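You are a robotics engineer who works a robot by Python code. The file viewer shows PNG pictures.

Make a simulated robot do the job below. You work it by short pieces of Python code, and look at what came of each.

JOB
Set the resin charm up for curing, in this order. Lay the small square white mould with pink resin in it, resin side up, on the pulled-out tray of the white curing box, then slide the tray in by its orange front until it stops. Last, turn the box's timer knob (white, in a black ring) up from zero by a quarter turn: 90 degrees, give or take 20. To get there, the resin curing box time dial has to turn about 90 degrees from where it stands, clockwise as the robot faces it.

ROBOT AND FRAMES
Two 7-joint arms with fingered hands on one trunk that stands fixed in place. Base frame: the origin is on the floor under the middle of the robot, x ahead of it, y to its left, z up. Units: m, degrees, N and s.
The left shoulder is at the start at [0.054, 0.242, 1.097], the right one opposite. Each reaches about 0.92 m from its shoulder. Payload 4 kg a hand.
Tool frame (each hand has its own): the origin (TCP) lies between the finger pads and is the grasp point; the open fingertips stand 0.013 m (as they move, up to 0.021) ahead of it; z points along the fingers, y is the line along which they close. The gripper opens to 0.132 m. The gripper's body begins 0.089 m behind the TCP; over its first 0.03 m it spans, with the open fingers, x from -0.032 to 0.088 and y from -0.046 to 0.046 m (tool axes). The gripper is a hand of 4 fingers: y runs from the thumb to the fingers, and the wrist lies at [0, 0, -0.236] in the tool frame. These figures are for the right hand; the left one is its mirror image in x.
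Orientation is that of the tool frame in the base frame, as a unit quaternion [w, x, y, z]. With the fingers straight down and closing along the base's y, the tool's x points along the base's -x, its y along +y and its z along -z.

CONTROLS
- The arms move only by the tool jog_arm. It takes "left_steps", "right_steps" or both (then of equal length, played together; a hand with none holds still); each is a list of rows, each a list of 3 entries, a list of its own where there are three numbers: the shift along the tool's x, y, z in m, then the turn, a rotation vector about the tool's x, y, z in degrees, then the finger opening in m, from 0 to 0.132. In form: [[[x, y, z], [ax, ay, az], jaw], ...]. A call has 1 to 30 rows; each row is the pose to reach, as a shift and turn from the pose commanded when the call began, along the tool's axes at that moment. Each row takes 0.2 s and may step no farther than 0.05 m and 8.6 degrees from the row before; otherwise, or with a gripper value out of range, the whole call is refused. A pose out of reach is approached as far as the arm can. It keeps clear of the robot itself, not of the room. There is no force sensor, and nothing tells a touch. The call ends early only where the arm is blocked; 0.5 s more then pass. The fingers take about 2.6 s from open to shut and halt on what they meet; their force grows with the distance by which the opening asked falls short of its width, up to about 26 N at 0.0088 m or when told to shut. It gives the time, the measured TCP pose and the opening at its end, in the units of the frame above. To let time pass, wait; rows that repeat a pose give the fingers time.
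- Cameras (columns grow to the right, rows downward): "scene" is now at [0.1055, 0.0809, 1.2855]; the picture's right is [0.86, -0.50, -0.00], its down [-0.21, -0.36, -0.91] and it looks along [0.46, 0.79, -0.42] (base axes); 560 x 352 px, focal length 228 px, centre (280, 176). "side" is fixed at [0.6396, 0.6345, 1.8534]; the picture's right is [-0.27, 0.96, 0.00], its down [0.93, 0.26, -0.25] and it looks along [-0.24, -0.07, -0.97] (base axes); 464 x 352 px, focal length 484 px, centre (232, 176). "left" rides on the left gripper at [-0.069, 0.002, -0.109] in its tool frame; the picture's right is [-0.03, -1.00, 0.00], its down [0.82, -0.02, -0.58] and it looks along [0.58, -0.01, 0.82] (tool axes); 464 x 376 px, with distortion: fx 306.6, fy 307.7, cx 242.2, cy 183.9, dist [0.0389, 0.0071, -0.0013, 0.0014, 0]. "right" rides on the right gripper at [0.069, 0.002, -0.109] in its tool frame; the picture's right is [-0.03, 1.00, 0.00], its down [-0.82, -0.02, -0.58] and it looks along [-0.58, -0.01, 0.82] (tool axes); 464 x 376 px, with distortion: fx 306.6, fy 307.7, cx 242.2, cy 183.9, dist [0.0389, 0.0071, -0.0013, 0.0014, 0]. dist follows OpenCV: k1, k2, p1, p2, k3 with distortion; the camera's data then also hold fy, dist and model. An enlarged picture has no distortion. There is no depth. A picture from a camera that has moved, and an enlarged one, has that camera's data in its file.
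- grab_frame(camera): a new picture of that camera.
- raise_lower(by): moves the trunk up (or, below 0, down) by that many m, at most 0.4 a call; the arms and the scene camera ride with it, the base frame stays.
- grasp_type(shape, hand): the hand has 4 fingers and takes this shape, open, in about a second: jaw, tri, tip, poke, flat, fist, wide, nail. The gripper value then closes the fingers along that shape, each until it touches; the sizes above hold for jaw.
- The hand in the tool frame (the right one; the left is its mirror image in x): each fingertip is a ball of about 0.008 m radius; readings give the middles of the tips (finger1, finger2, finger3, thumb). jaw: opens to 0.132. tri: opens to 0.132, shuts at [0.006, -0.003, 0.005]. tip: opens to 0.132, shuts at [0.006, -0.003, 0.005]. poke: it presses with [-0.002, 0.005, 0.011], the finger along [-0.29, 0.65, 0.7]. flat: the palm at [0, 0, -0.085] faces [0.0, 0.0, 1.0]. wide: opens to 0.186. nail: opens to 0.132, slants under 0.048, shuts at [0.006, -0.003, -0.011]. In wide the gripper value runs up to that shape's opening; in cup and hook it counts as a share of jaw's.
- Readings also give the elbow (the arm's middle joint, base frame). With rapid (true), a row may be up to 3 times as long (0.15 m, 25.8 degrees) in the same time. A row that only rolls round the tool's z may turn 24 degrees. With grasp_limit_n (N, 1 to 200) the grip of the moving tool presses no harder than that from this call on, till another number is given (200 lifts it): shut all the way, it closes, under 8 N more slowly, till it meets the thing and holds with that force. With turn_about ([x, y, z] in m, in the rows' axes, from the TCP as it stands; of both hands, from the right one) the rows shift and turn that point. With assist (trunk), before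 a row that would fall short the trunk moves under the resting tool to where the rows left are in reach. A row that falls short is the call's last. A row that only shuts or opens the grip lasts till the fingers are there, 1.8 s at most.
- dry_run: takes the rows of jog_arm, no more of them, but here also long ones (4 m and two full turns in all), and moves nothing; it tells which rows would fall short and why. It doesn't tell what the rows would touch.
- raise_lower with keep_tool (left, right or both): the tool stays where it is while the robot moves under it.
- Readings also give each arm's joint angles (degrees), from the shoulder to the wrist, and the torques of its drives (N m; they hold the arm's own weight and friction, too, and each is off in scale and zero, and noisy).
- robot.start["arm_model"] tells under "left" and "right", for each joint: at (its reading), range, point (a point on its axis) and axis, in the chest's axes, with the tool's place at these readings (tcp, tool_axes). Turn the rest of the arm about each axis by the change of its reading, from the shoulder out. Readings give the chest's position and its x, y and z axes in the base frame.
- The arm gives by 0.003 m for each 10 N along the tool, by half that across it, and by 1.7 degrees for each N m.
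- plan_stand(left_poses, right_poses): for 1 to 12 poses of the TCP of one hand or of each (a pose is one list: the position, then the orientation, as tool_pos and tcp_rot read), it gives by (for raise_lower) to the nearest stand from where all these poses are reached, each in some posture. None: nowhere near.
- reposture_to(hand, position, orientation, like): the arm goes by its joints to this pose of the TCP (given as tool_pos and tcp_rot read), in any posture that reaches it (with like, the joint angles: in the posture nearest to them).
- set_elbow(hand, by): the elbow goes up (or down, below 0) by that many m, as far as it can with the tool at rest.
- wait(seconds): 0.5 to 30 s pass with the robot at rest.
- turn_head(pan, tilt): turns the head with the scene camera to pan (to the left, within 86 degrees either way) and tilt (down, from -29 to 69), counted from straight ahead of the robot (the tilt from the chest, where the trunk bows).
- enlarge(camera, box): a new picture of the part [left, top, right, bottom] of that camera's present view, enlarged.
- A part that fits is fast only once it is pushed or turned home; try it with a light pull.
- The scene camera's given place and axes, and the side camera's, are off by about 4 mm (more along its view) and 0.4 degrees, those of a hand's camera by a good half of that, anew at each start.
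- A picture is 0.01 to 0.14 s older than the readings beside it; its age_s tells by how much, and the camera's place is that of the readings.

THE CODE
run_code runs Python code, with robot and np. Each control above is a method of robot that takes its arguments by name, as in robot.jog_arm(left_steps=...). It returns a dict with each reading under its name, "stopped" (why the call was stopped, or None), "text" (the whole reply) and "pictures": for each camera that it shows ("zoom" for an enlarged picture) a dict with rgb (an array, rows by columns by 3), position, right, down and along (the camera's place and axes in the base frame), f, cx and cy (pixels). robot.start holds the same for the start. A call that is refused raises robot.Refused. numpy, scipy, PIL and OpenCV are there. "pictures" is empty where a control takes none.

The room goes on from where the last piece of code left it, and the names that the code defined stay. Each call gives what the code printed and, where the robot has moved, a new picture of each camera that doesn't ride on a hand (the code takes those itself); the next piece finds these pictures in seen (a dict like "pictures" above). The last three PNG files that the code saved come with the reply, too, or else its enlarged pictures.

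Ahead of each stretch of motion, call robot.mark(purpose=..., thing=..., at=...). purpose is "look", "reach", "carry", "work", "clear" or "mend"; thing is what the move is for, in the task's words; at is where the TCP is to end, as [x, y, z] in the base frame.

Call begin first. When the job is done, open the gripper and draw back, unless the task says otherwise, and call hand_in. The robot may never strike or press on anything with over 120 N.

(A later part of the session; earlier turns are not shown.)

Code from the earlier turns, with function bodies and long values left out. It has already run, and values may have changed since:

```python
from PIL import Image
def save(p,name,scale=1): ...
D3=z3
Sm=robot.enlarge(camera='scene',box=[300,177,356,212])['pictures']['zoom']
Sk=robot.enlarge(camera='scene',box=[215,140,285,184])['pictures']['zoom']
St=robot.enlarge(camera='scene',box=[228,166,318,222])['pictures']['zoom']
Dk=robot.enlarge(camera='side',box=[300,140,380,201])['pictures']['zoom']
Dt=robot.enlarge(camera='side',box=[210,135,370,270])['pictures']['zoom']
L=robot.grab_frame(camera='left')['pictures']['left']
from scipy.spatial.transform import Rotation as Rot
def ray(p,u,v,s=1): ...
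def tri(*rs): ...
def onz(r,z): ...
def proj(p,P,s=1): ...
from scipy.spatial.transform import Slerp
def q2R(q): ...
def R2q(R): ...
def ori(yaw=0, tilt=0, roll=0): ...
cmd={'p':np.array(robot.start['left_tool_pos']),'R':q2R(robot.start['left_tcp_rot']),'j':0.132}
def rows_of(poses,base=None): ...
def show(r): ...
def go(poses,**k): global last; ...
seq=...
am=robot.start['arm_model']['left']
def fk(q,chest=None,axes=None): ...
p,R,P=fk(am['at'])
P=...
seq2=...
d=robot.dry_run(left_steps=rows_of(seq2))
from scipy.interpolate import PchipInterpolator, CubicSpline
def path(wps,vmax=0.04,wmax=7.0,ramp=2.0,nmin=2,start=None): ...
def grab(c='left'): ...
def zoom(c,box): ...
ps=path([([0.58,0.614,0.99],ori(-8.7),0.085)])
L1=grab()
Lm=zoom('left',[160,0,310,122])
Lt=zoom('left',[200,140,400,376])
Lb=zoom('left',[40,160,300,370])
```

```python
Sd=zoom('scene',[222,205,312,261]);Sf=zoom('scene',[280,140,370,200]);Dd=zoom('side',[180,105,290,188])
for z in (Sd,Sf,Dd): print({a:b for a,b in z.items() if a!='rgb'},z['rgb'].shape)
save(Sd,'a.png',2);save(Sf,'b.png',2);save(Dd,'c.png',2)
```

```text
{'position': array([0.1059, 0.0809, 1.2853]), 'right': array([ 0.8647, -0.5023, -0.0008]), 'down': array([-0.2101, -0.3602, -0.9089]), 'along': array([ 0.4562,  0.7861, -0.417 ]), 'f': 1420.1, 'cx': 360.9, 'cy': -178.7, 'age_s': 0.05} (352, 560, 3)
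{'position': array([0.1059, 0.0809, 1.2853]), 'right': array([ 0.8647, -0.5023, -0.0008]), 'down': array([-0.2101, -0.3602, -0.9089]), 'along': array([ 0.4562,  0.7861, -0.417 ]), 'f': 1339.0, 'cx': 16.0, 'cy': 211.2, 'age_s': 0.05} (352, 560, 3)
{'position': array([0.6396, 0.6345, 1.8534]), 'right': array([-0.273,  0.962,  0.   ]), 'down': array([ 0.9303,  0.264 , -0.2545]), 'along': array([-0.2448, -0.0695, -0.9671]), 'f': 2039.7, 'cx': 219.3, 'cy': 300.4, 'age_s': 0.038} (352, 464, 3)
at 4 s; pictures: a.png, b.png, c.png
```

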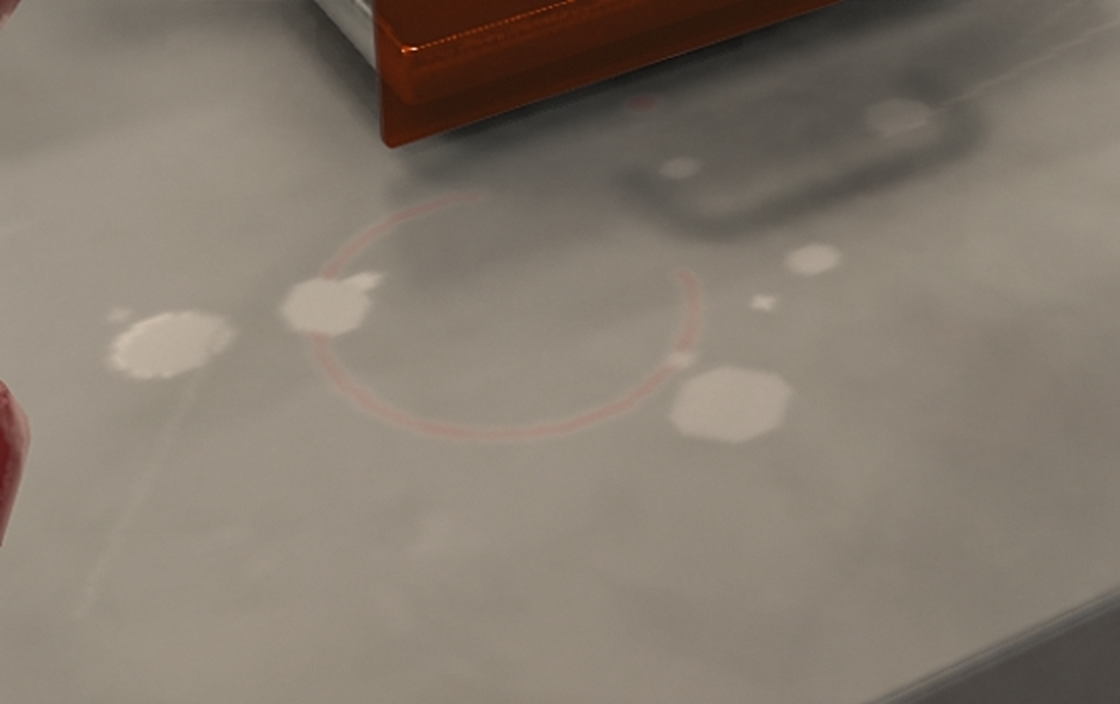

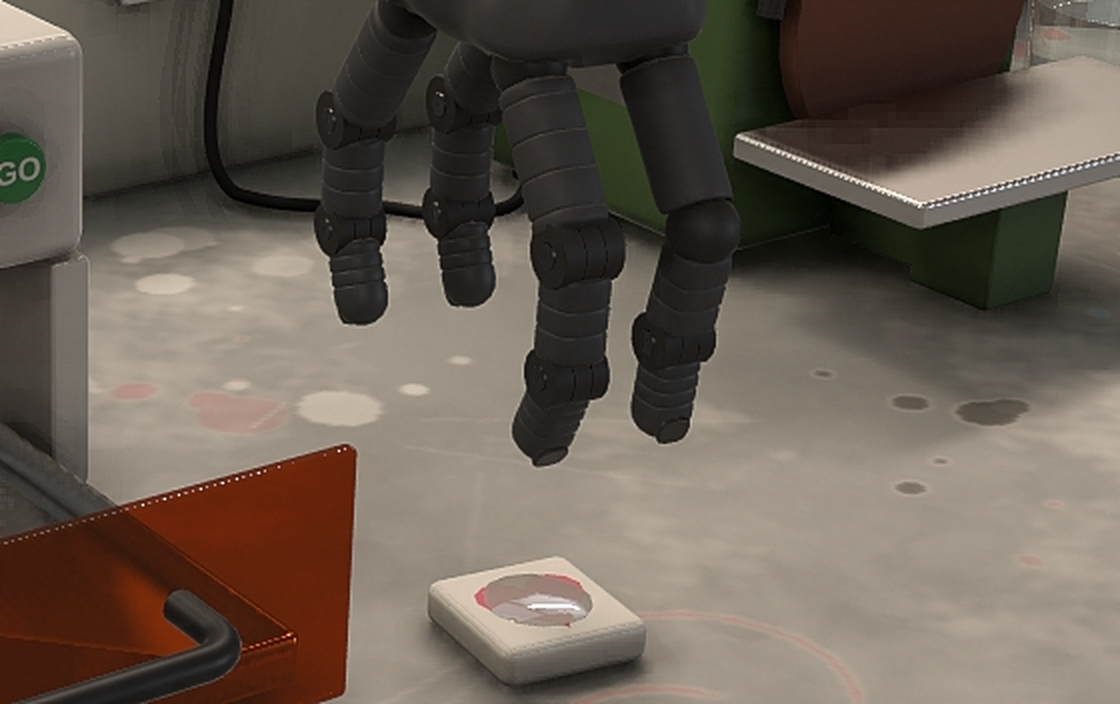

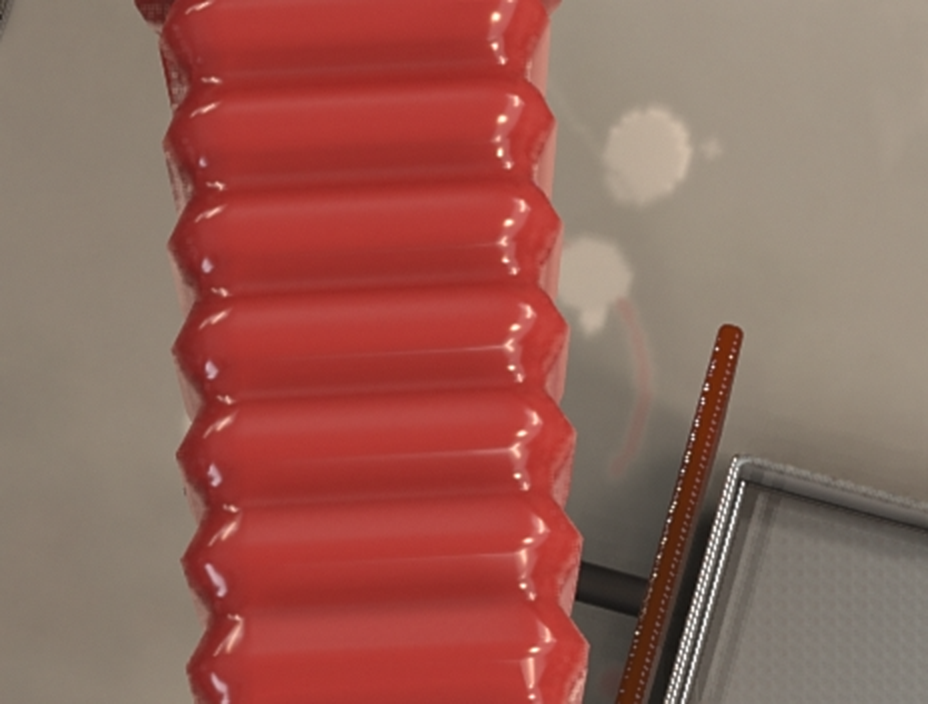

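```python
from scipy.optimize import least_squares
obs=[] # name, camgroup, pic, u,v,scale
def O(n,g,p,u,v,s): obs.append((n,g,p,u,v,s))
O('T_A','L',L,260,135,2);O('T_A','L',Lt,563,757,2.5);O('T_A','S',Sd,168,344,2);O('T_A','D',Dd,646,155,2)
O('T_B','L',L,259,74,2);O('T_B','S',Sd,327,307,2);O('T_B','D',Dd,596,274,2)
O('T_As','L',Lt,515,771,2.5);O('T_As','S',Sd,119,315,2);O('T_As','D',Dd,711,149,2)
O('T_C','L',Lt,747,444,2.5);O('T_C','S',Sd,813,259,2);O('T_C','D',Dt,105,276,2.5)
O('T_D','L',Lt,773,491,2.5);O('T_D','S',Sd,763,302,2);O('T_D','D',Dt,98,216,2.5)
O('T_E','L',Lt,795,551,2.5);O('T_E','S',Sd,681,358,2);O('T_E','D',Dt,98,138,2.5)
O('T_F','L',Lt,594,311,2.5);O('T_F','S',Sd,897,117,2)
O('heart tip','L',Lm,592,297,2);O('heart tip','S',Sm,519,334,2);O('heart tip','D',D3,183,154,1)
O('heart lobeR','L',Lm,354,84,2);O('heart lobeR','D',D3,237,236,1)
O('heart lobeL','L',Lm,359,471,2);O('heart lobeL','D',D3,271,132,1);O('heart lobeL','S',Sm,356,284,2)
O('plate TR','L',Lt,372,334,2.5);O('plate TR','S',St,987,154,2);O('plate TR','D',Dt,252,701,2.5)
O('plate BR','L',Lt,366,50,2.5);O('plate BR','S',St,977,417,2);O('plate BR','D',Dt,246,731,2.5)
O('plate TL','S',St,296,343,2);O('plate TL','D',Dt,428,56,2.5)
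O('plate BL','S',St,314,632,2);O('plate BL','L',L,88,20,2)
O('rim FL','S',St,333,538,2);O('rim FL','D',Dt,434,158,2.5);O('rim FL','L',Lt,402,699,2.5)
O('rim FR','S',St,925,355,2);O('rim FR','D',Dt,290,696,2.5);O('rim FR','L',Lt,325,150,2.5)
O('rim BL','S',St,92,252,2);O('rim BL','L',Lb,266,737,2.5)
O('floor BL','S',St,112,290,2);O('floor BL','L',Lb,285,688,2.5)
for n,a,b in [('knob red outer',(398,400),(425,299)),('knob red inner',(449,381),(412,365)),('knob face ctr',(460,374),(411,377)),('60',(413,233),(569,364)),('30',(313,389),(558,270)),('90',(533,345),(491,562)),('box TL',(213,212),(668,107))]:
    O(n,'S',Sk,*a,2);O(n,'D',Dk,*b,2)
O('handle L','S',St,527,403,2);O('handle L','D',Dt,362,262,2.5);O('handle L','L',Lt,450,689,2.5)
O('handle R','S',St,803,322,2);O('handle R','D',Dt,293,517,2.5);O('handle R','L',Lt,420,444,2.5)
CAL={'L':np.zeros(6),'S':np.zeros(6),'D':np.zeros(6)}
def cal(p,g,c=None):
    c=CAL[g] if c is None else c
    A=np.array([p['right'],p['down'],p['along']]).T
    U,_,Vt=np.linalg.svd(A);A=U@Vt
    B=A@Rot.from_rotvec(c[3:]).as_matrix();q=dict(p);q['position']=p['position']+A@c[:3];q['right'],q['down'],q['along']=B.T
    return q
known={}
def solve(verbose=True):
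    names=[n for n in dict.fromkeys(o[0] for o in obs) if n not in known]
    X0=np.array([tri(*[ray(o[2],*o[3:]) for o in obs if o[0]==n])[0] for n in names])
    sig={'L':[.0015,.0015,.002]+[np.radians(.2)]*3,'S':[.003,.003,.005]+[np.radians(.35)]*3,'D':[.003,.003,.005]+[np.radians(.35)]*3}
    def res(x):
        C={g:x[6*i:6*i+6] for i,g in enumerate('LSD')};X=dict(zip(names,x[19:].reshape(-1,3)));X.update(known);r=[]
        for n,g,p,u,v,s in obs:
            q=cal(p,g,C[g]);d=(X[n]-q['position'])@q['along']
            r+=list((proj(q,X[n],s)-[u,v])/s/p['f']*d/(0.0007 if n not in known else 0.0015))
        for g in C: r+=list(C[g]/sig[g])
        r+=[(X[n][2]-x[18])/0.0003 for n in names if n.startswith('T_')]
        return np.array(r)
    s=least_squares(res,np.r_[np.zeros(18),0.88,X0.ravel()],loss='soft_l1',x_scale=0.001)
    for i,g in enumerate('LSD'): CAL[g]=s.x[6*i:6*i+6];print(g,CAL[g][:3]*1000,np.degrees(CAL[g][3:]))
    cov=np.linalg.inv(s.jac.T@s.jac)
    print('table',s.x[18],np.sqrt(cov[18,18]),'cost',s.cost)
    X=dict(zip(names,s.x[19:].reshape(-1,3)))
    if verbose:
        for n in names: print(n,X[n],[round(float(np.hypot(*s.fun[2*i:2*i+2]))*.7,1) for i,o in enumerate(obs) if o[0]==n])
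    return X,s.x[18]
X,zt=solve()
from PIL import ImageDraw
def overlay(p,g,pts,name,s=2,rad=0.008):
    im=Image.fromarray(p['rgb']).resize((int(p['rgb'].shape[1]*s),int(p['rgb'].shape[0]*s)),Image.LANCZOS);d=ImageDraw.Draw(im);q=cal(p,g)
    for P in pts:
        u,v=proj(q,P,s);rr=rad*q['f']*s/((P-q['position'])@q['along']);d.ellipse([u-rr,v-rr,u+rr,v+rr],outline=(0,255,0));d.ellipse([u-1,v-1,u+1,v+1],fill=(0,255,0))
    im.save(name)
def tipsW(r): return np.array(r['left_tool_pos'])+q2R(r['left_tcp_rot']).apply(np.array(r['left_fingertips']))
overlay(Sf,'S',tipsW(last),'a.png');overlay(L1,'L',tipsW(last),'b.png')
```

```text
L [-0.4187  0.6605  0.4505] [-0.0233  0.2592  0.0006]
S [4.5239 0.2426 3.5952] [0.2002 0.5077 0.7476]
D [-1.0193 -0.668   0.2973] [ 0.1205 -0.0404  0.4723]
table 0.8828076445402177 0.001875876748934527 cost 67.50262157987538
T_A [0.265  0.5822 0.8828] [0.7, 0.1, 0.7, 0.2]
T_B [0.2997 0.5765 0.8828] [0.5, 0.3, 1.5]
T_As [0.2588 0.5976 0.8828] [0.1, 0.3, 0.3]
T_C [0.4026 0.5335 0.8828] [0.2, 0.1, 0.2]
T_D [0.3842 0.5258 0.8828] [0.1, 0.2, 0.2]
T_E [0.3589 0.5185 0.8828] [0.3, 0.3, 0.1]
T_F [0.4516 0.5712 0.8828] [0.1, 0.1]
heart tip [0.6053 0.6008 0.8969] [0.2, 0.2, 0.3]
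heart lobeR [0.6249 0.6238 0.8765] [0.9, 1.0]
heart lobeL [0.5911 0.6269 0.8987] [0.8, 0.3, 0.9]
plate TR [0.5309 0.6151 0.9698] [0.6, 0.4, 0.5]
plate BR [0.5307 0.6146 0.8907] [0.5, 0.5, 0.0]
plate TL [0.334  0.6159 0.9698] [0.0, 0.0]
plate BL [0.3206 0.6756 0.8609] [35.4, 1.3]
rim FL [0.3444 0.6257 0.9086] [0.3, 1.0, 0.9]
rim FR [0.5198 0.6242 0.9082] [0.3, 0.9, 0.5]
rim BL [0.3481 0.7971 0.9109] [0.3, 0.3]
floor BL [0.3518 0.7946 0.8996] [0.7, 0.5]
knob red outer [0.3547 0.7499 1.0072] [0.0, 0.0]
knob red inner [0.3662 0.75   1.0089] [0.1, 0.1]
knob face ctr [0.3686 0.7501 1.0099] [0.1, 0.1]
60 [0.3683 0.7693 1.0351] [0.0, 0.0]
30 [0.3436 0.7695 1.0053] [0.1, 0.1]
90 [0.3931 0.7691 1.0053] [0.0, 0.0]
box TL [0.3279 0.7738 1.0457] [0.2, 0.2]
handle L [0.3916 0.6124 0.9376] [0.5, 0.4, 0.7]
handle R [0.4719 0.6122 0.9375] [0.1, 0.2, 0.3]
at 4 s; pictures: a.png, b.png
```

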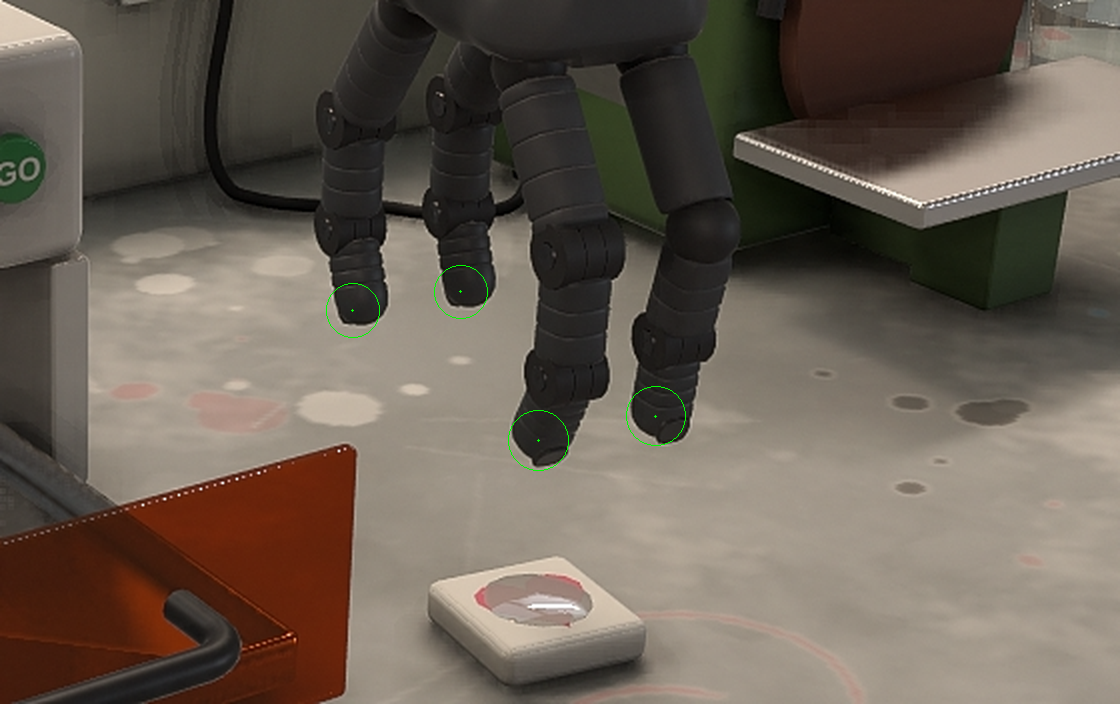

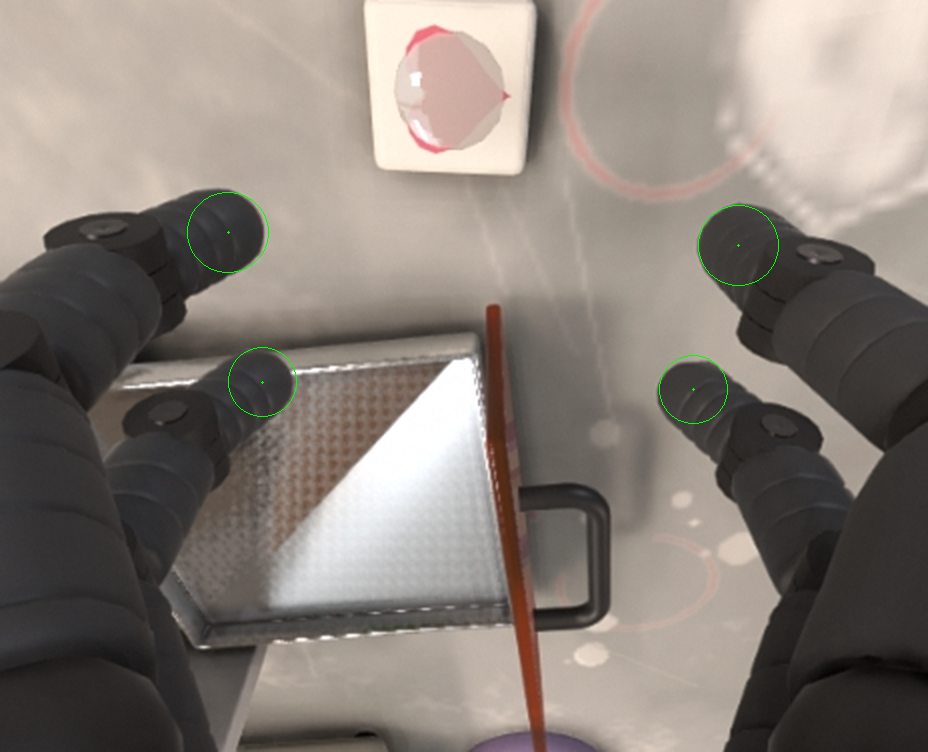

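```python
obs[:]=[o for o in obs if o[0] not in('plate BL','heart lobeR')]
tw=tipsW(last);print(tw)
for i,(uvS,uvL) in enumerate([((467,281),(224,230)),((360,300),(259,384)),((541,437),(692,394)),((660,414),(738,244))]):
    known['tip%d'%i]=tw[i];O('tip%d'%i,'S',Sf,*uvS,2);O('tip%d'%i,'L',L1,*uvL,2)
X,zt=solve()
zm=X['heart tip'][2]
cs=[onz(ray(cal(Lm,'L'),u,v,2),zm-0.002) for u,v in [(138,-6),(673,4),(633,538),(170,520)]]
cs=np.array(cs);print(cs,cs.mean(0),[np.linalg.norm(cs[i]-cs[i-1]) for i in range(4)],[np.degrees(np.arctan2(*(cs[i]-cs[i-1])[1::-1])) for i in range(4)])
cs2=np.array([onz(ray(cal(D3,'D'),u,v,1),zm-0.002) for u,v in [(200,78),(334,140),(273,279),(137,215)]]);print(cs2,cs2.mean(0),[np.linalg.norm(cs2[i]-cs2[i-1]) for i in range(4)],[np.degrees(np.arctan2(*(cs2[i]-cs2[i-1])[1::-1])) for i in range(4)])
# mould thickness from its near edge in the scene picture
o,d=ray(cal(Sm,'S'),424,434,2);P=cs2[0];t=((P-o)[:2]@d[:2])/(d[:2]@d[:2]);print('near corner foot',o+t*d)
```

```text
[[0.6056 0.6603 0.9843]
 [0.5693 0.6658 0.9844]
 [0.5551 0.5661 0.9844]
 [0.5911 0.5604 0.985 ]]
L [-0.3806  0.4106  2.5723] [-0.0451  0.3588 -0.1079]
S [4.8383 0.3697 3.1698] [0.056  0.406  0.5649]
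D [-1.1853 -0.9437  0.8135] [ 0.1362 -0.047   0.2926]
table 0.8811236365050887 0.001016768761096489 cost 16.505996469919346
T_A [0.2638 0.5814 0.8811] [0.5, 0.1, 0.5, 0.3]
T_B [0.2984 0.5758 0.8811] [0.3, 0.6, 1.3]
T_As [0.2576 0.5967 0.8811] [0.1, 0.2, 0.2]
T_C [0.4018 0.5329 0.8811] [0.1, 0.1, 0.2]
T_D [0.3834 0.5252 0.8812] [0.1, 0.3, 0.2]
T_E [0.3581 0.5178 0.8811] [0.3, 0.3, 0.1]
T_F [0.4507 0.5708 0.8811] [0.1, 0.1]
heart tip [0.6044 0.6009 0.8953] [0.2, 0.2, 0.3]
heart lobeL [0.5902 0.6269 0.897 ] [0.7, 0.1, 0.9]
plate TR [0.5299 0.615  0.9681] [0.6, 0.3, 0.6]
plate BR [0.5298 0.6144 0.889 ] [0.5, 0.5, 0.1]
plate TL [0.3328 0.6152 0.9681] [0.0, 0.0]
rim FL [0.3432 0.625  0.9068] [0.3, 0.9, 0.9]
rim FR [0.5188 0.624  0.9065] [0.3, 0.9, 0.5]
rim BL [0.3463 0.7964 0.9088] [0.1, 0.1]
floor BL [0.3501 0.7939 0.8976] [1.0, 0.7]
knob red outer [0.353  0.7495 1.0051] [0.1, 0.1]
knob red inner [0.3646 0.7497 1.0068] [0.0, 0.0]
knob face ctr [0.367  0.7497 1.0079] [0.1, 0.1]
60 [0.3665 0.769  1.033 ] [0.0, 0.0]
30 [0.3419 0.7691 1.0032] [0.1, 0.1]
90 [0.3914 0.7689 1.0031] [0.1, 0.1]
box TL [0.3261 0.7734 1.0436] [0.2, 0.2]
handle L [0.3905 0.6118 0.9359] [0.6, 0.3, 0.7]
handle R [0.4709 0.6119 0.9358] [0.2, 0.2, 0.4]
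[[0.6349 0.6401 0.8933]
 [0.6283 0.5911 0.8933]
 [0.5792 0.5988 0.8933]
 [0.587  0.6478 0.8933]] [0.6073 0.6195 0.8933] [np.float64(0.04852630635781649), np.float64(0.04938651994033459), np.float64(0.04965763039040468), np.float64(0.04964150195954152)] [np.float64(-9.19398056895795), np.float64(-97.70174157551787), np.float64(171.11926741369888), np.float64(80.98551849806005)]
[[0.5793 0.5993 0.8933]
 [0.5868 0.6475 0.8933]
 [0.6352 0.6399 0.8933]
 [0.6275 0.5914 0.8933]] [0.6072 0.6195 0.8933] [np.float64(0.048875527812531086), np.float64(0.048819931075756835), np.float64(0.04891011150520011), np.float64(0.04909440270356933)] [np.float64(170.7137368480482), np.float64(81.12067167673423), np.float64(-8.964457331584876), np.float64(-98.92106498049804)]
near corner foot [0.5811 0.5976 0.8839]
at 4 s; pictures: none, as the robot has not moved
```

```python
M=np.array([0.6070,0.6196]);Rm=ori(-8.9)
ps=path([([0.603,0.619,0.935],Rm,0.072),([*M,0.904],Rm,0.068)],vmax=0.025)
print(len(ps),robot.dry_run(left_steps=rows_of(ps))['text'])
robot.mark(purpose='reach',thing='small square white mould with pink resin',at=[*M,0.897])
r=go(ps)
L2=grab();overlay(L2,'L',tipsW(r),'a.png');Sg=zoom('scene',[295,170,351,205]);overlay(Sg,'S',tipsW(r),'b.png');print(tipsW(r))
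```

```text
6 every row is in reach
left fingertips at the last pose, as now bent (base frame): [[0.632, 0.667, 0.898], [0.597, 0.672, 0.898], [0.581, 0.573, 0.898], [0.616, 0.567, 0.899]]
stopped None t 5.2 pos [0.6072, 0.6216, 0.9031] rot [-0.001, 0.076, 0.997, 0.0] w 0.0672
 q [-61.8, 137.0, 29.4, 31.5, -42.5, 81.7, -122.2] tau [20.39, 4.53, 3.19, -5.69, 0.21, -0.17, 0.02] elbow [0.3144, 0.4741, 1.1691]
 tips [[-0.0178, 0.0412, 0.0059], [0.0177, 0.0412, 0.0061], [0.0183, -0.0406, 0.0059], [-0.0184, -0.0422, 0.0057]] chest [0.0354, 0.0001, 1.0983]
 err mm [ 0.2  2.  -0.9] deg [0.0089 0.1143 0.1817]
[[0.631  0.6596 0.8972]
 [0.5959 0.665  0.897 ]
 [0.5829 0.5842 0.8972]
 [0.619  0.5771 0.8974]]
at 5 s; pictures: scene, side, a.png, b.png
```

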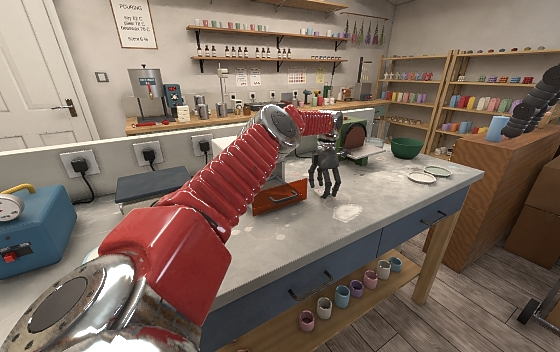

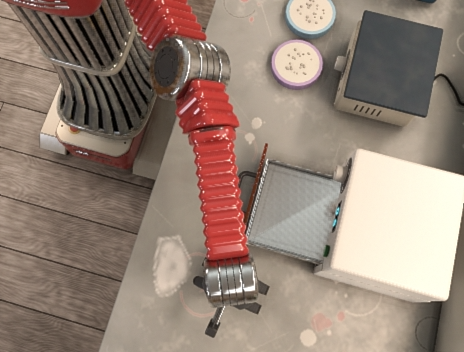

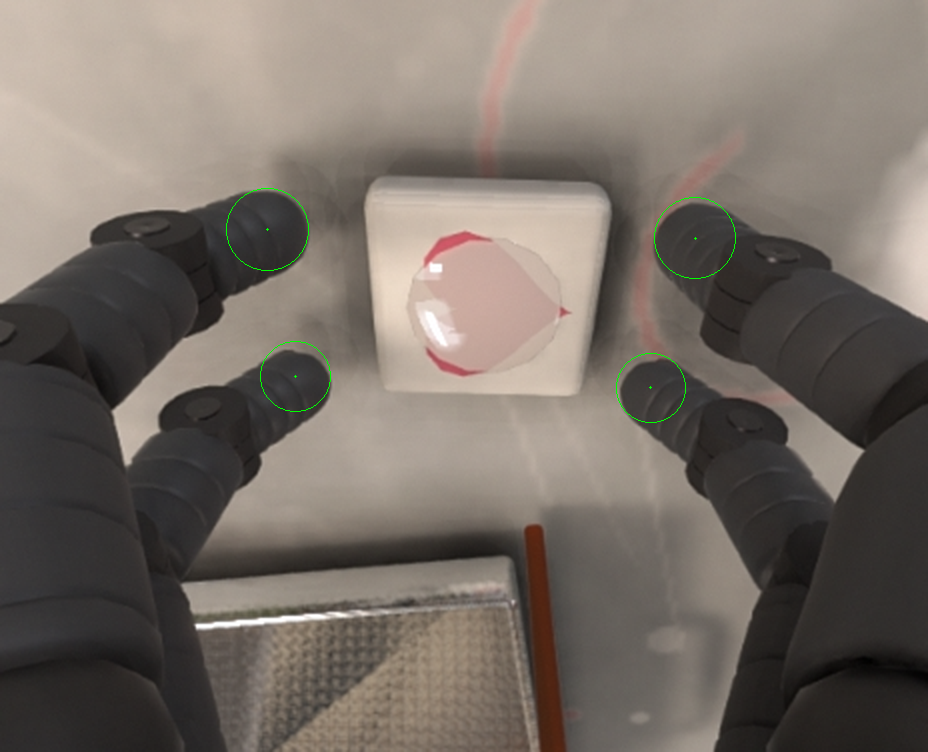

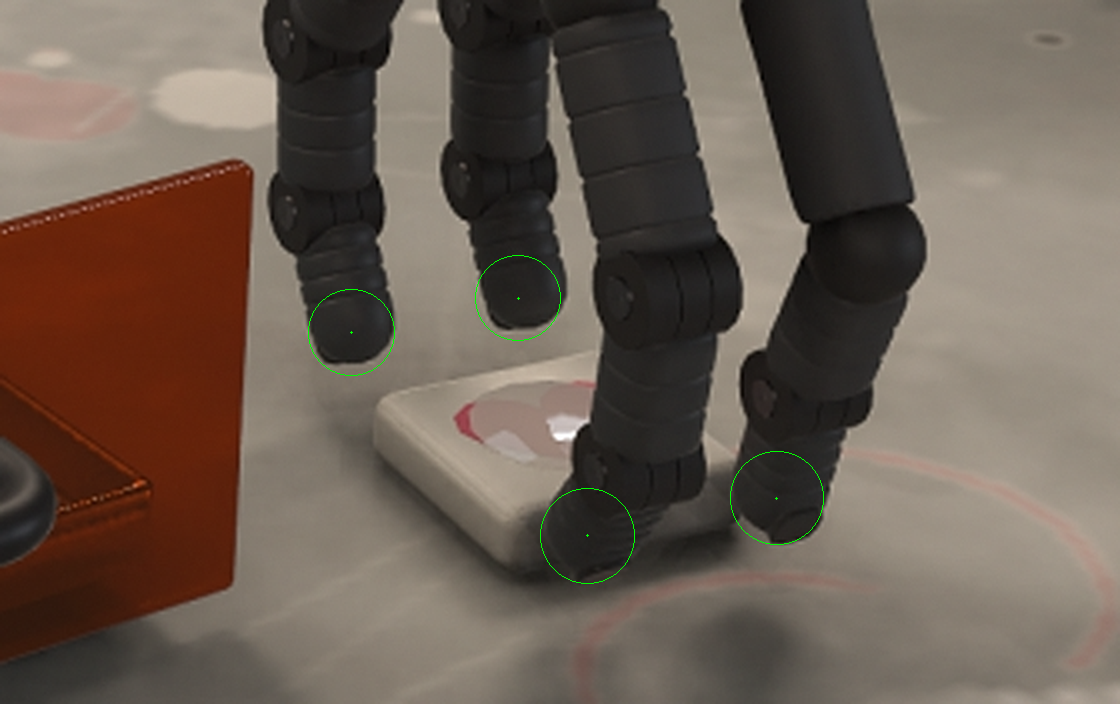

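```python
O('heart tip','L',L2,571,312,2);O('T_F','L',L2,666,640,2);O('plate BR','L',L2,533,526,2);O('rim FR','L',L2,513,602,2)
X,zt=solve(False);print(X['heart tip'],X['floor BL'],X['rim FR'])
zm=X['heart tip'][2]
cs=np.array([onz(ray(cal(L2,'L'),u,v,2),zm-0.002) for u,v in [(363,192),(613,198),(580,396),(385,390)]]);print(cs,cs.mean(0))
St2=zoom('left',[80,260,280,376]);save(St2,'a.png',2)
```

```text
L [-0.2391  0.3199  2.6334] [-0.0683  0.3131 -0.1126]
S [4.8037 0.5054 3.2768] [0.0755 0.4054 0.5732]
D [-1.3009 -0.9448  1.0163] [ 0.1354 -0.0324  0.2839]
table 0.8811659854725952 0.0010009367687283705 cost 18.23280748119221
[0.6044 0.6011 0.8954] [0.3502 0.7941 0.8977] [0.5188 0.6237 0.9068]
[[0.6348 0.6403 0.8934]
 [0.6276 0.5923 0.8934]
 [0.5795 0.6001 0.8934]
 [0.5871 0.6465 0.8934]] [0.6072 0.6198 0.8934]
at 5 s; pictures: a.png
```

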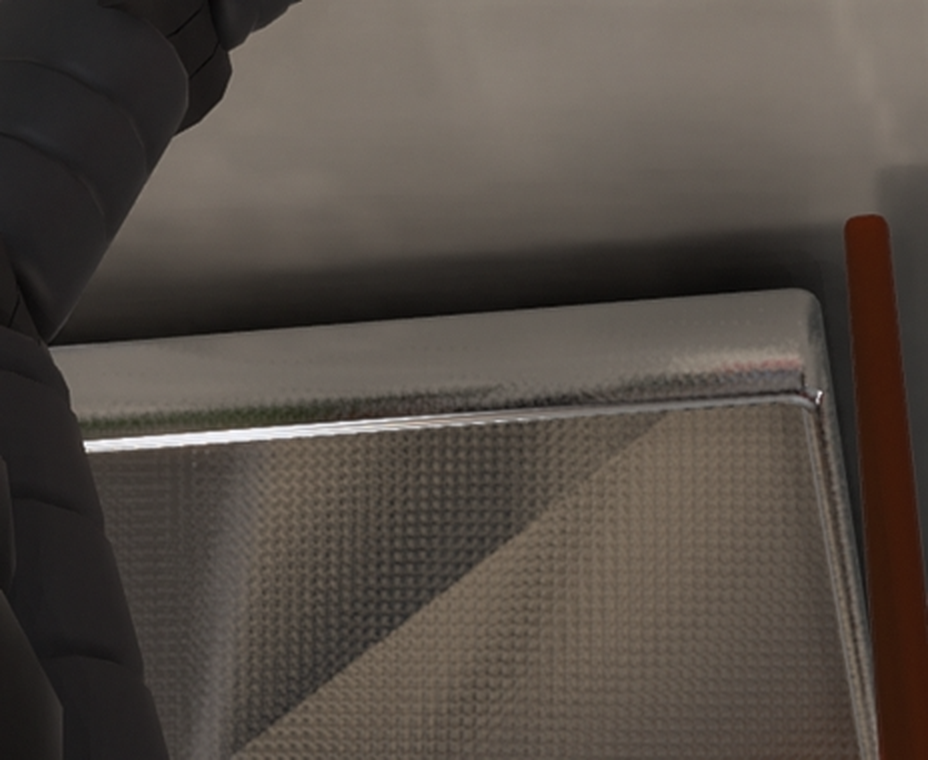

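```python
robot.mark(purpose='reach',thing='small square white mould with pink resin',at=[0.607,0.6196,0.896])
G=np.array([0.6070,0.6186,0.8968])
r=go([([0.6070,0.619,0.8995],Rm,0.064),(G,Rm,0.059),(G,Rm,0.0)],grasp_limit_n=10)
L3=grab();overlay(L3,'L',tipsW(r),'a.png');Sg=zoom('scene',[295,170,351,205]);save(Sg,'b.png',2);print(tipsW(r))
```

```text
stopped None t 6.8 pos [0.6071, 0.6205, 0.8958] rot [0.0, 0.076, 0.997, 0.0] w 0.0467
 q [-61.7, 136.7, 29.2, 33.0, -42.7, 80.5, -121.5] tau [20.34, 5.26, 2.97, -5.48, 0.06, -0.08, 0.09] elbow [0.314, 0.4732, 1.1668]
 tips [[-0.0179, 0.0301, 0.0047], [0.0183, 0.0294, 0.0051], [0.0185, -0.0309, 0.005], [-0.0181, -0.0311, 0.0056]] chest [0.0354, 0.0002, 1.0983]
 err mm [ 0.1  1.9 -1. ] deg [0.     0.     0.1817]
[[0.6294 0.6475 0.8911]
 [0.5935 0.6523 0.8907]
 [0.5841 0.5928 0.8908]
 [0.6203 0.587  0.8902]]
at 7 s; pictures: scene, side, a.png, b.png
```

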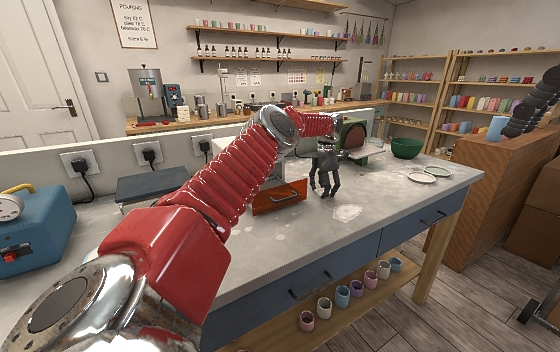

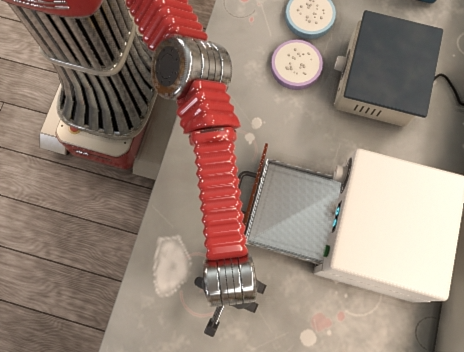

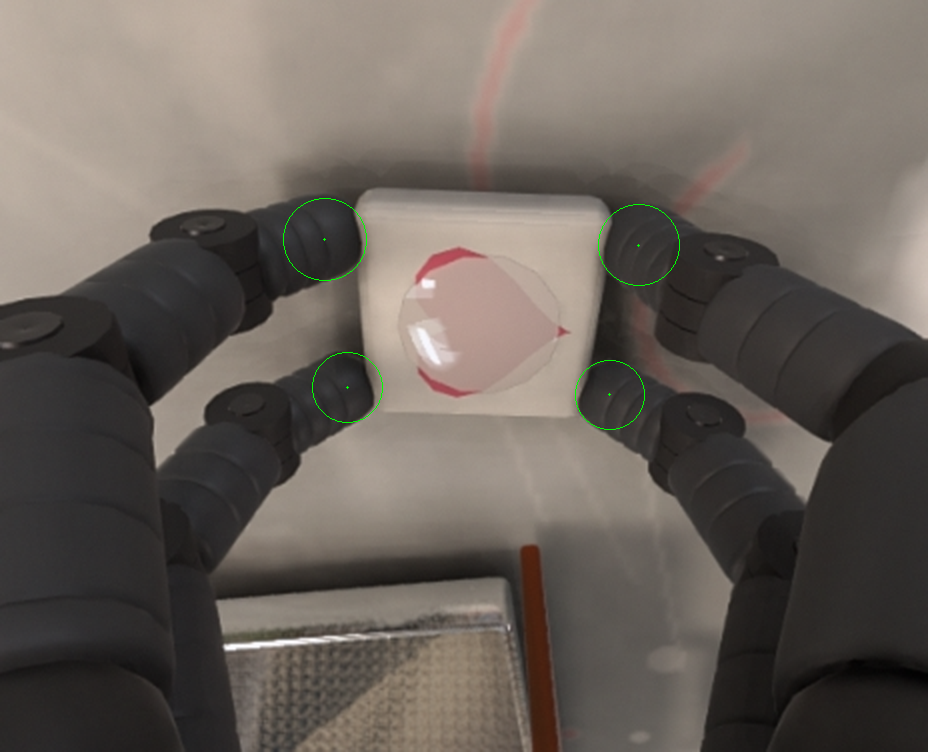

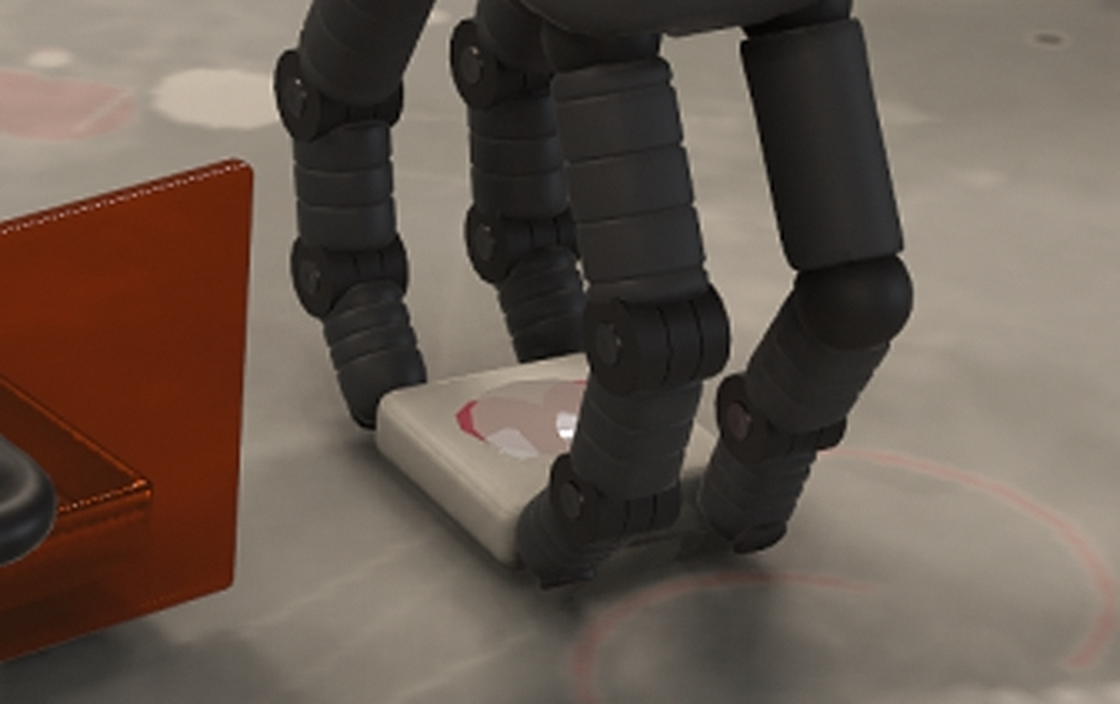

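```python
def onplane(r,P,n):
    o,d=r;return o+d*((np.array(P)-o)@n)/(d@n)
Rt=q2R(last['left_tcp_rot']);Pt=np.array(last['left_tool_pos'])
for n,uv in [('f2 PIP',(338,92)),('f2 DIP',(350,268)),('f3 PIP',(657,340)),('f3 DIP',(615,488))]:
    print(n,Rt.inv().apply(onplane(ray(cal(Sg,'S'),*uv,2),Pt+Rt.apply([0.018,0,0]),Rt.apply([1,0,0]))-Pt))
for n,uv,x in [('f1 PIP',(35,326),-0.030),('f1 DIP',(203,224),-0.029),('th DIP',(727,251),-0.029)]:
    print(n,Rt.inv().apply(onplane(ray(cal(L3,'L'),*uv,2),Pt+Rt.apply([x,0,0]),Rt.apply([1,0,0]))-Pt))
# seam on the tray's floor, seen by the side and hand cameras
a=[ray(cal(Dt,'D'),*uv,2.5) for uv in [(400,643),(850,385)]];nD=np.cross(a[0][1],a[1][1])
for uv in [(826,100),(640,302),(480,472)]: print('seam',onplane(ray(cal(Lb,'L'),*uv,2.5),a[0][0],nD))
for uv in [(660,416),(400,622),(300,702)]: print('seam2',onplane(ray(cal(St2,'L'),*uv,2),a[0][0],nD))
print('tray underside edge',onplane(ray(cal(St2,'L'),790,290,2),[0.518,0,0],np.array([1,0,0])))
print('floor BR',onplane(ray(cal(St,'S'),603,162,2),[0,0.794,0],np.array([0,1,0])),'rim BR',onplane(ray(cal(St,'S'),600,124,2),[0,0.7965,0],np.array([0,1,0])))
print('floor FL',onplane(ray(cal(Lb,'L'),952,641,2.5),[0.347,0,0],np.array([1,0,0])))
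print('GO',tri(ray(cal(Sf,'S'),17,168,2),ray(cal(Dt,'D'),806,757,2.5)))
for uv in [(248,545),(1085,352)]: print('opening top',onplane(ray(cal(Sk,'S'),*uv,2),[0,0.7695,0],np.array([0,1,0])))
```

```text
f2 PIP [ 0.018   0.0517 -0.0461]
f2 DIP [ 0.018   0.0439 -0.0139]
f3 PIP [ 0.018  -0.0536 -0.0455]
f3 DIP [ 0.018  -0.0455 -0.0138]
f1 PIP [-0.03    0.0492 -0.048 ]
f1 DIP [-0.029   0.0431 -0.016 ]
th DIP [-0.029  -0.0371 -0.0205]
seam [0.513  0.6329 0.9008]
seam [0.4696 0.6758 0.9   ]
seam [0.4219 0.7228 0.8971]
seam2 [0.4993 0.6458 0.8952]
seam2 [0.4488 0.6959 0.895 ]
seam2 [0.4246 0.7198 0.895 ]
tray underside edge [0.518  0.6258 0.8906]
floor BR [0.516  0.794  0.8971] rim BR [0.5165 0.7965 0.9093]
floor FL [0.347  0.627  0.8962]
GO (array([0.5098, 0.7623, 1.0094]), [0.0004, 0.0004])
opening top [0.3246 0.7695 0.9716]
opening top [0.5308 0.7695 0.9732]
at 7 s; pictures: none, as the robot has not moved
```

```python
Rp=ori(-0.3)
ps=path([([0.604,0.619,0.935],Rm,0),([0.578,0.634,0.985],ori(-7),0),([0.525,0.672,1.003],ori(-3.5),0),([0.455,0.691,0.99],Rp,0),([0.432,0.6925,0.945],Rp,0)],vmax=0.028)
print(len(ps),robot.dry_run(left_steps=rows_of(ps))['text'])
robot.mark(purpose='carry',thing='small square white mould with pink resin',at=[0.432,0.693,0.911])
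r=go(ps)
L4=grab();save(L4,'a.png',2);Sg=zoom('scene',[215,140,335,215]);save(Sg,'b.png',2);Dg=zoom('side',[210,135,370,270]);save(Dg,'c.png',2)
```

```text
13 every row is in reach
left fingertips at the last pose, as now bent (base frame): [[0.45, 0.723, 0.94], [0.414, 0.723, 0.94], [0.413, 0.662, 0.94], [0.449, 0.662, 0.94]]
stopped None t 9.9 pos [0.4304, 0.6918, 0.9454] rot [0.001, 0.003, 1.0, 0.002] w 0.0466
 q [-12.1, 110.4, 6.8, 70.0, -67.1, 84.0, -106.7] tau [10.79, 18.4, 7.39, -3.4, 0.16, 0.01, -0.01] elbow [0.1255, 0.5722, 1.2051]
 tips [[-0.0179, 0.0301, 0.0047], [0.0183, 0.0294, 0.0051], [0.0185, -0.0309, 0.005], [-0.0181, -0.0311, 0.0056]] chest [0.0351, 0.0005, 1.0973]
 err mm [-1.6 -0.7  0.4] deg [ 0.2289 -0.1152 -0.0438]
at 10 s; pictures: scene, side, a.png, b.png, c.png
```

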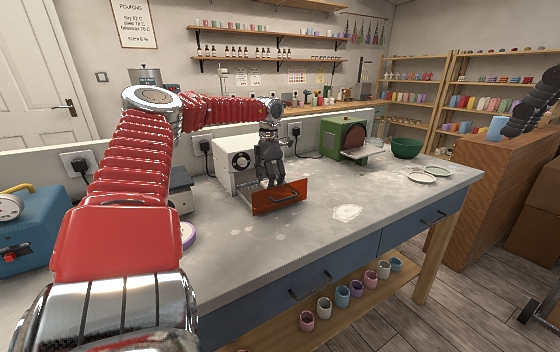

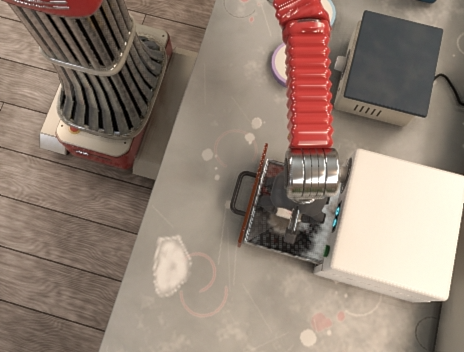

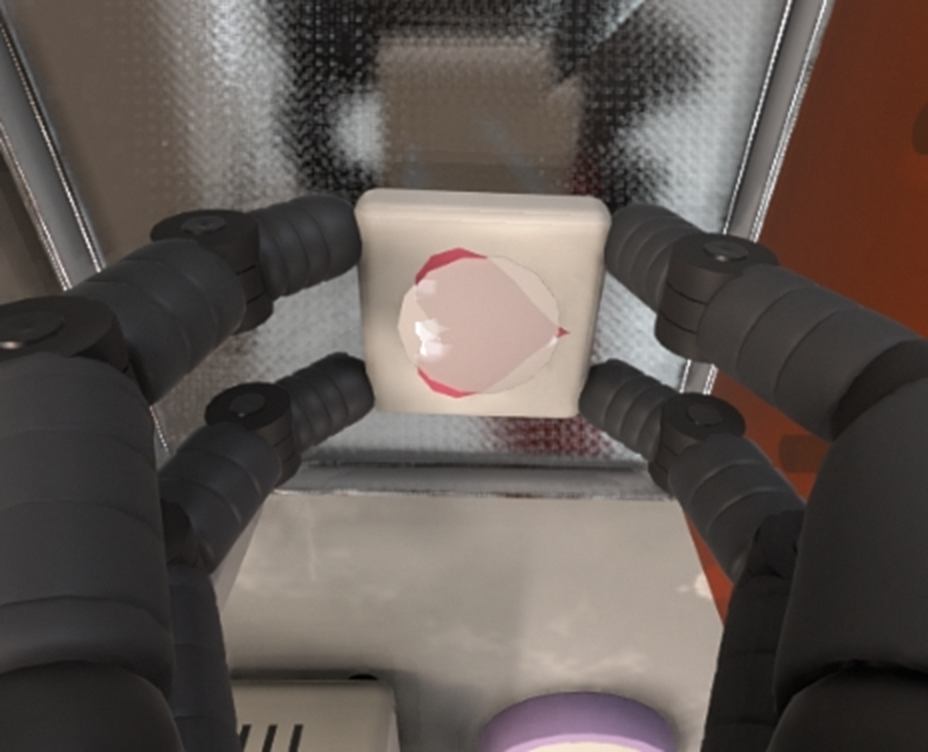

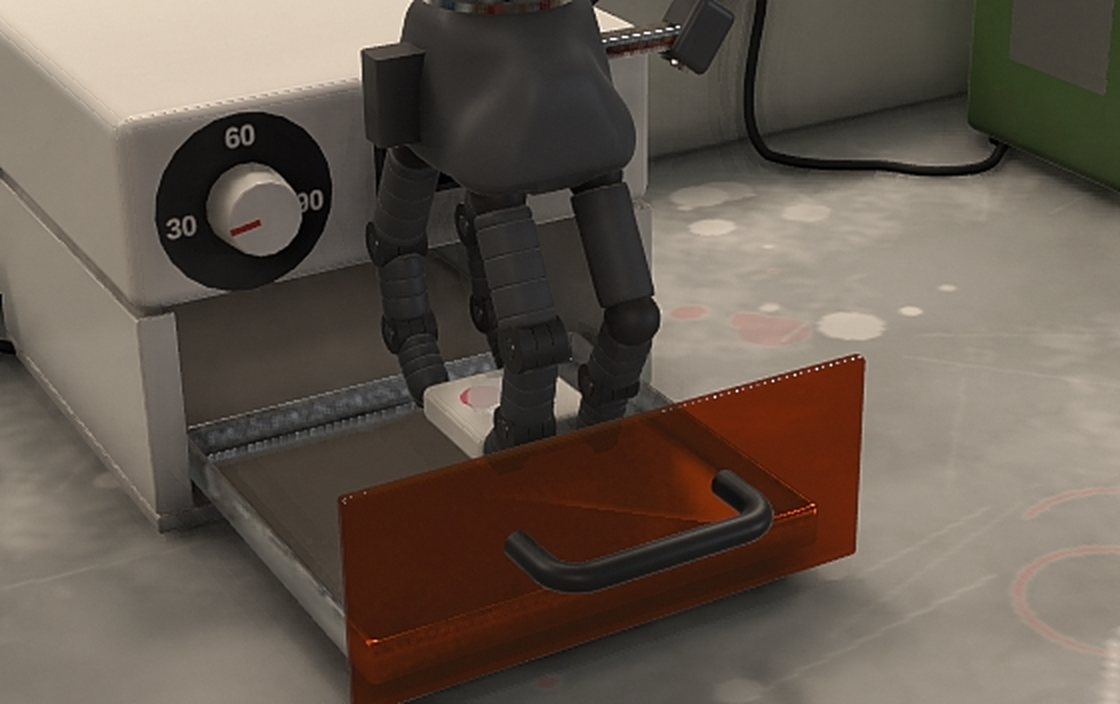

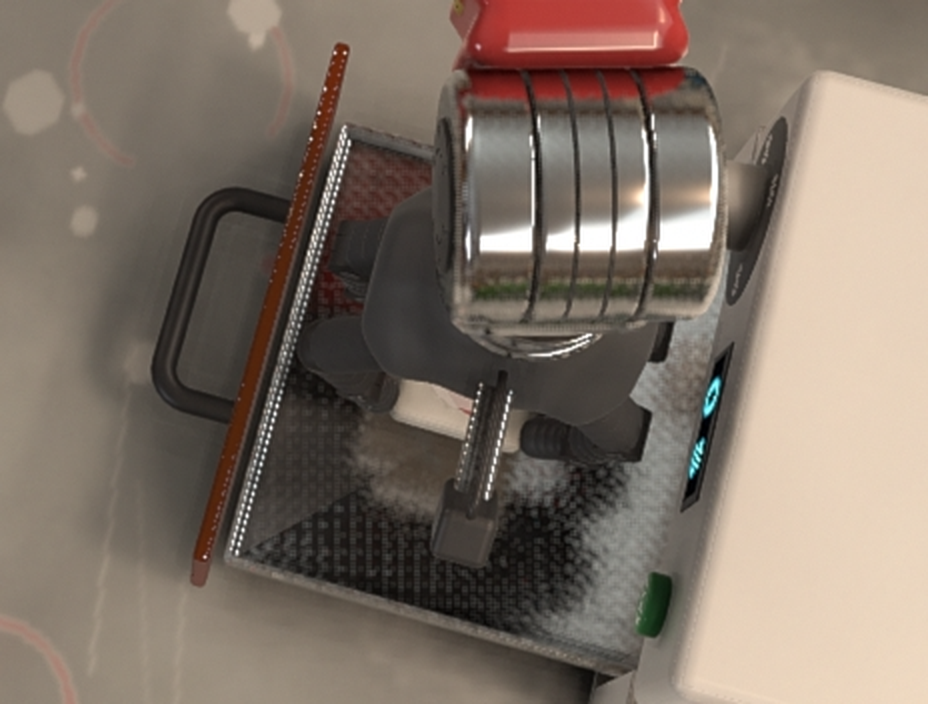

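```python
c=cal(L4,'L')
e=onz(ray(c,483,200,2),0.9454-0.0004-0.002);print('top edge',e)
m=onplane(ray(c,463,40,2),[e[0]-0.0005,0,0],np.array([1,0,0]));print(m,(m[2]+e[2])/2)
for uv in [(760,65),(735,195)]: print('floor line',onz(ray(c,*uv,2),0.896))
for uv in [(30,90),(90,245)]: print('floor line back',onz(ray(c,*uv,2),0.896))
for uv in [(460,466),]: print('floor line left',onz(ray(c,*uv,2),0.896))
```

```text
top edge [0.4584 0.6928 0.943 ]
[0.4579 0.7012 0.7525] 0.8477614126100828
floor line [0.4734 0.63   0.896 ]
floor line [0.4436 0.6275 0.896 ]
floor line back [0.4634 0.7973 0.896 ]
floor line back [0.4255 0.7975 0.896 ]
floor line left [0.3454 0.6981 0.896 ]
at 10 s; pictures: none, as the robot has not moved
```

```python
Pl=np.array([0.433,0.6945,0.9102])
ps=path([(Pl,Rp,0)],vmax=0.014,ramp=1.5)
robot.mark(purpose='carry',thing='small square white mould with pink resin',at=list(Pl))
r=go(ps)
L5=grab();save(L5,'a.png',2);Sg=zoom('scene',[235,160,315,210]);save(Sg,'b.png',2)
```

```text
stopped None t 11.2 pos [0.4327, 0.6948, 0.9107] rot [0.001, 0.003, 1.0, 0.001] w 0.0466
 q [-15.9, 109.0, 7.0, 70.4, -67.4, 80.0, -106.7] tau [10.96, 17.69, 7.15, -3.2, 0.15, -0.19, 0.02] elbow [0.1286, 0.576, 1.192]
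 tips [[-0.0179, 0.0301, 0.0047], [0.0183, 0.0294, 0.0051], [0.0185, -0.0309, 0.005], [-0.0181, -0.0311, 0.0056]] chest [0.0351, 0.0005, 1.0973]
 err mm [-0.3  0.3  0.5] deg [ 0.1143 -0.1149 -0.0438]
at 11 s; pictures: scene, side, a.png, b.png
```

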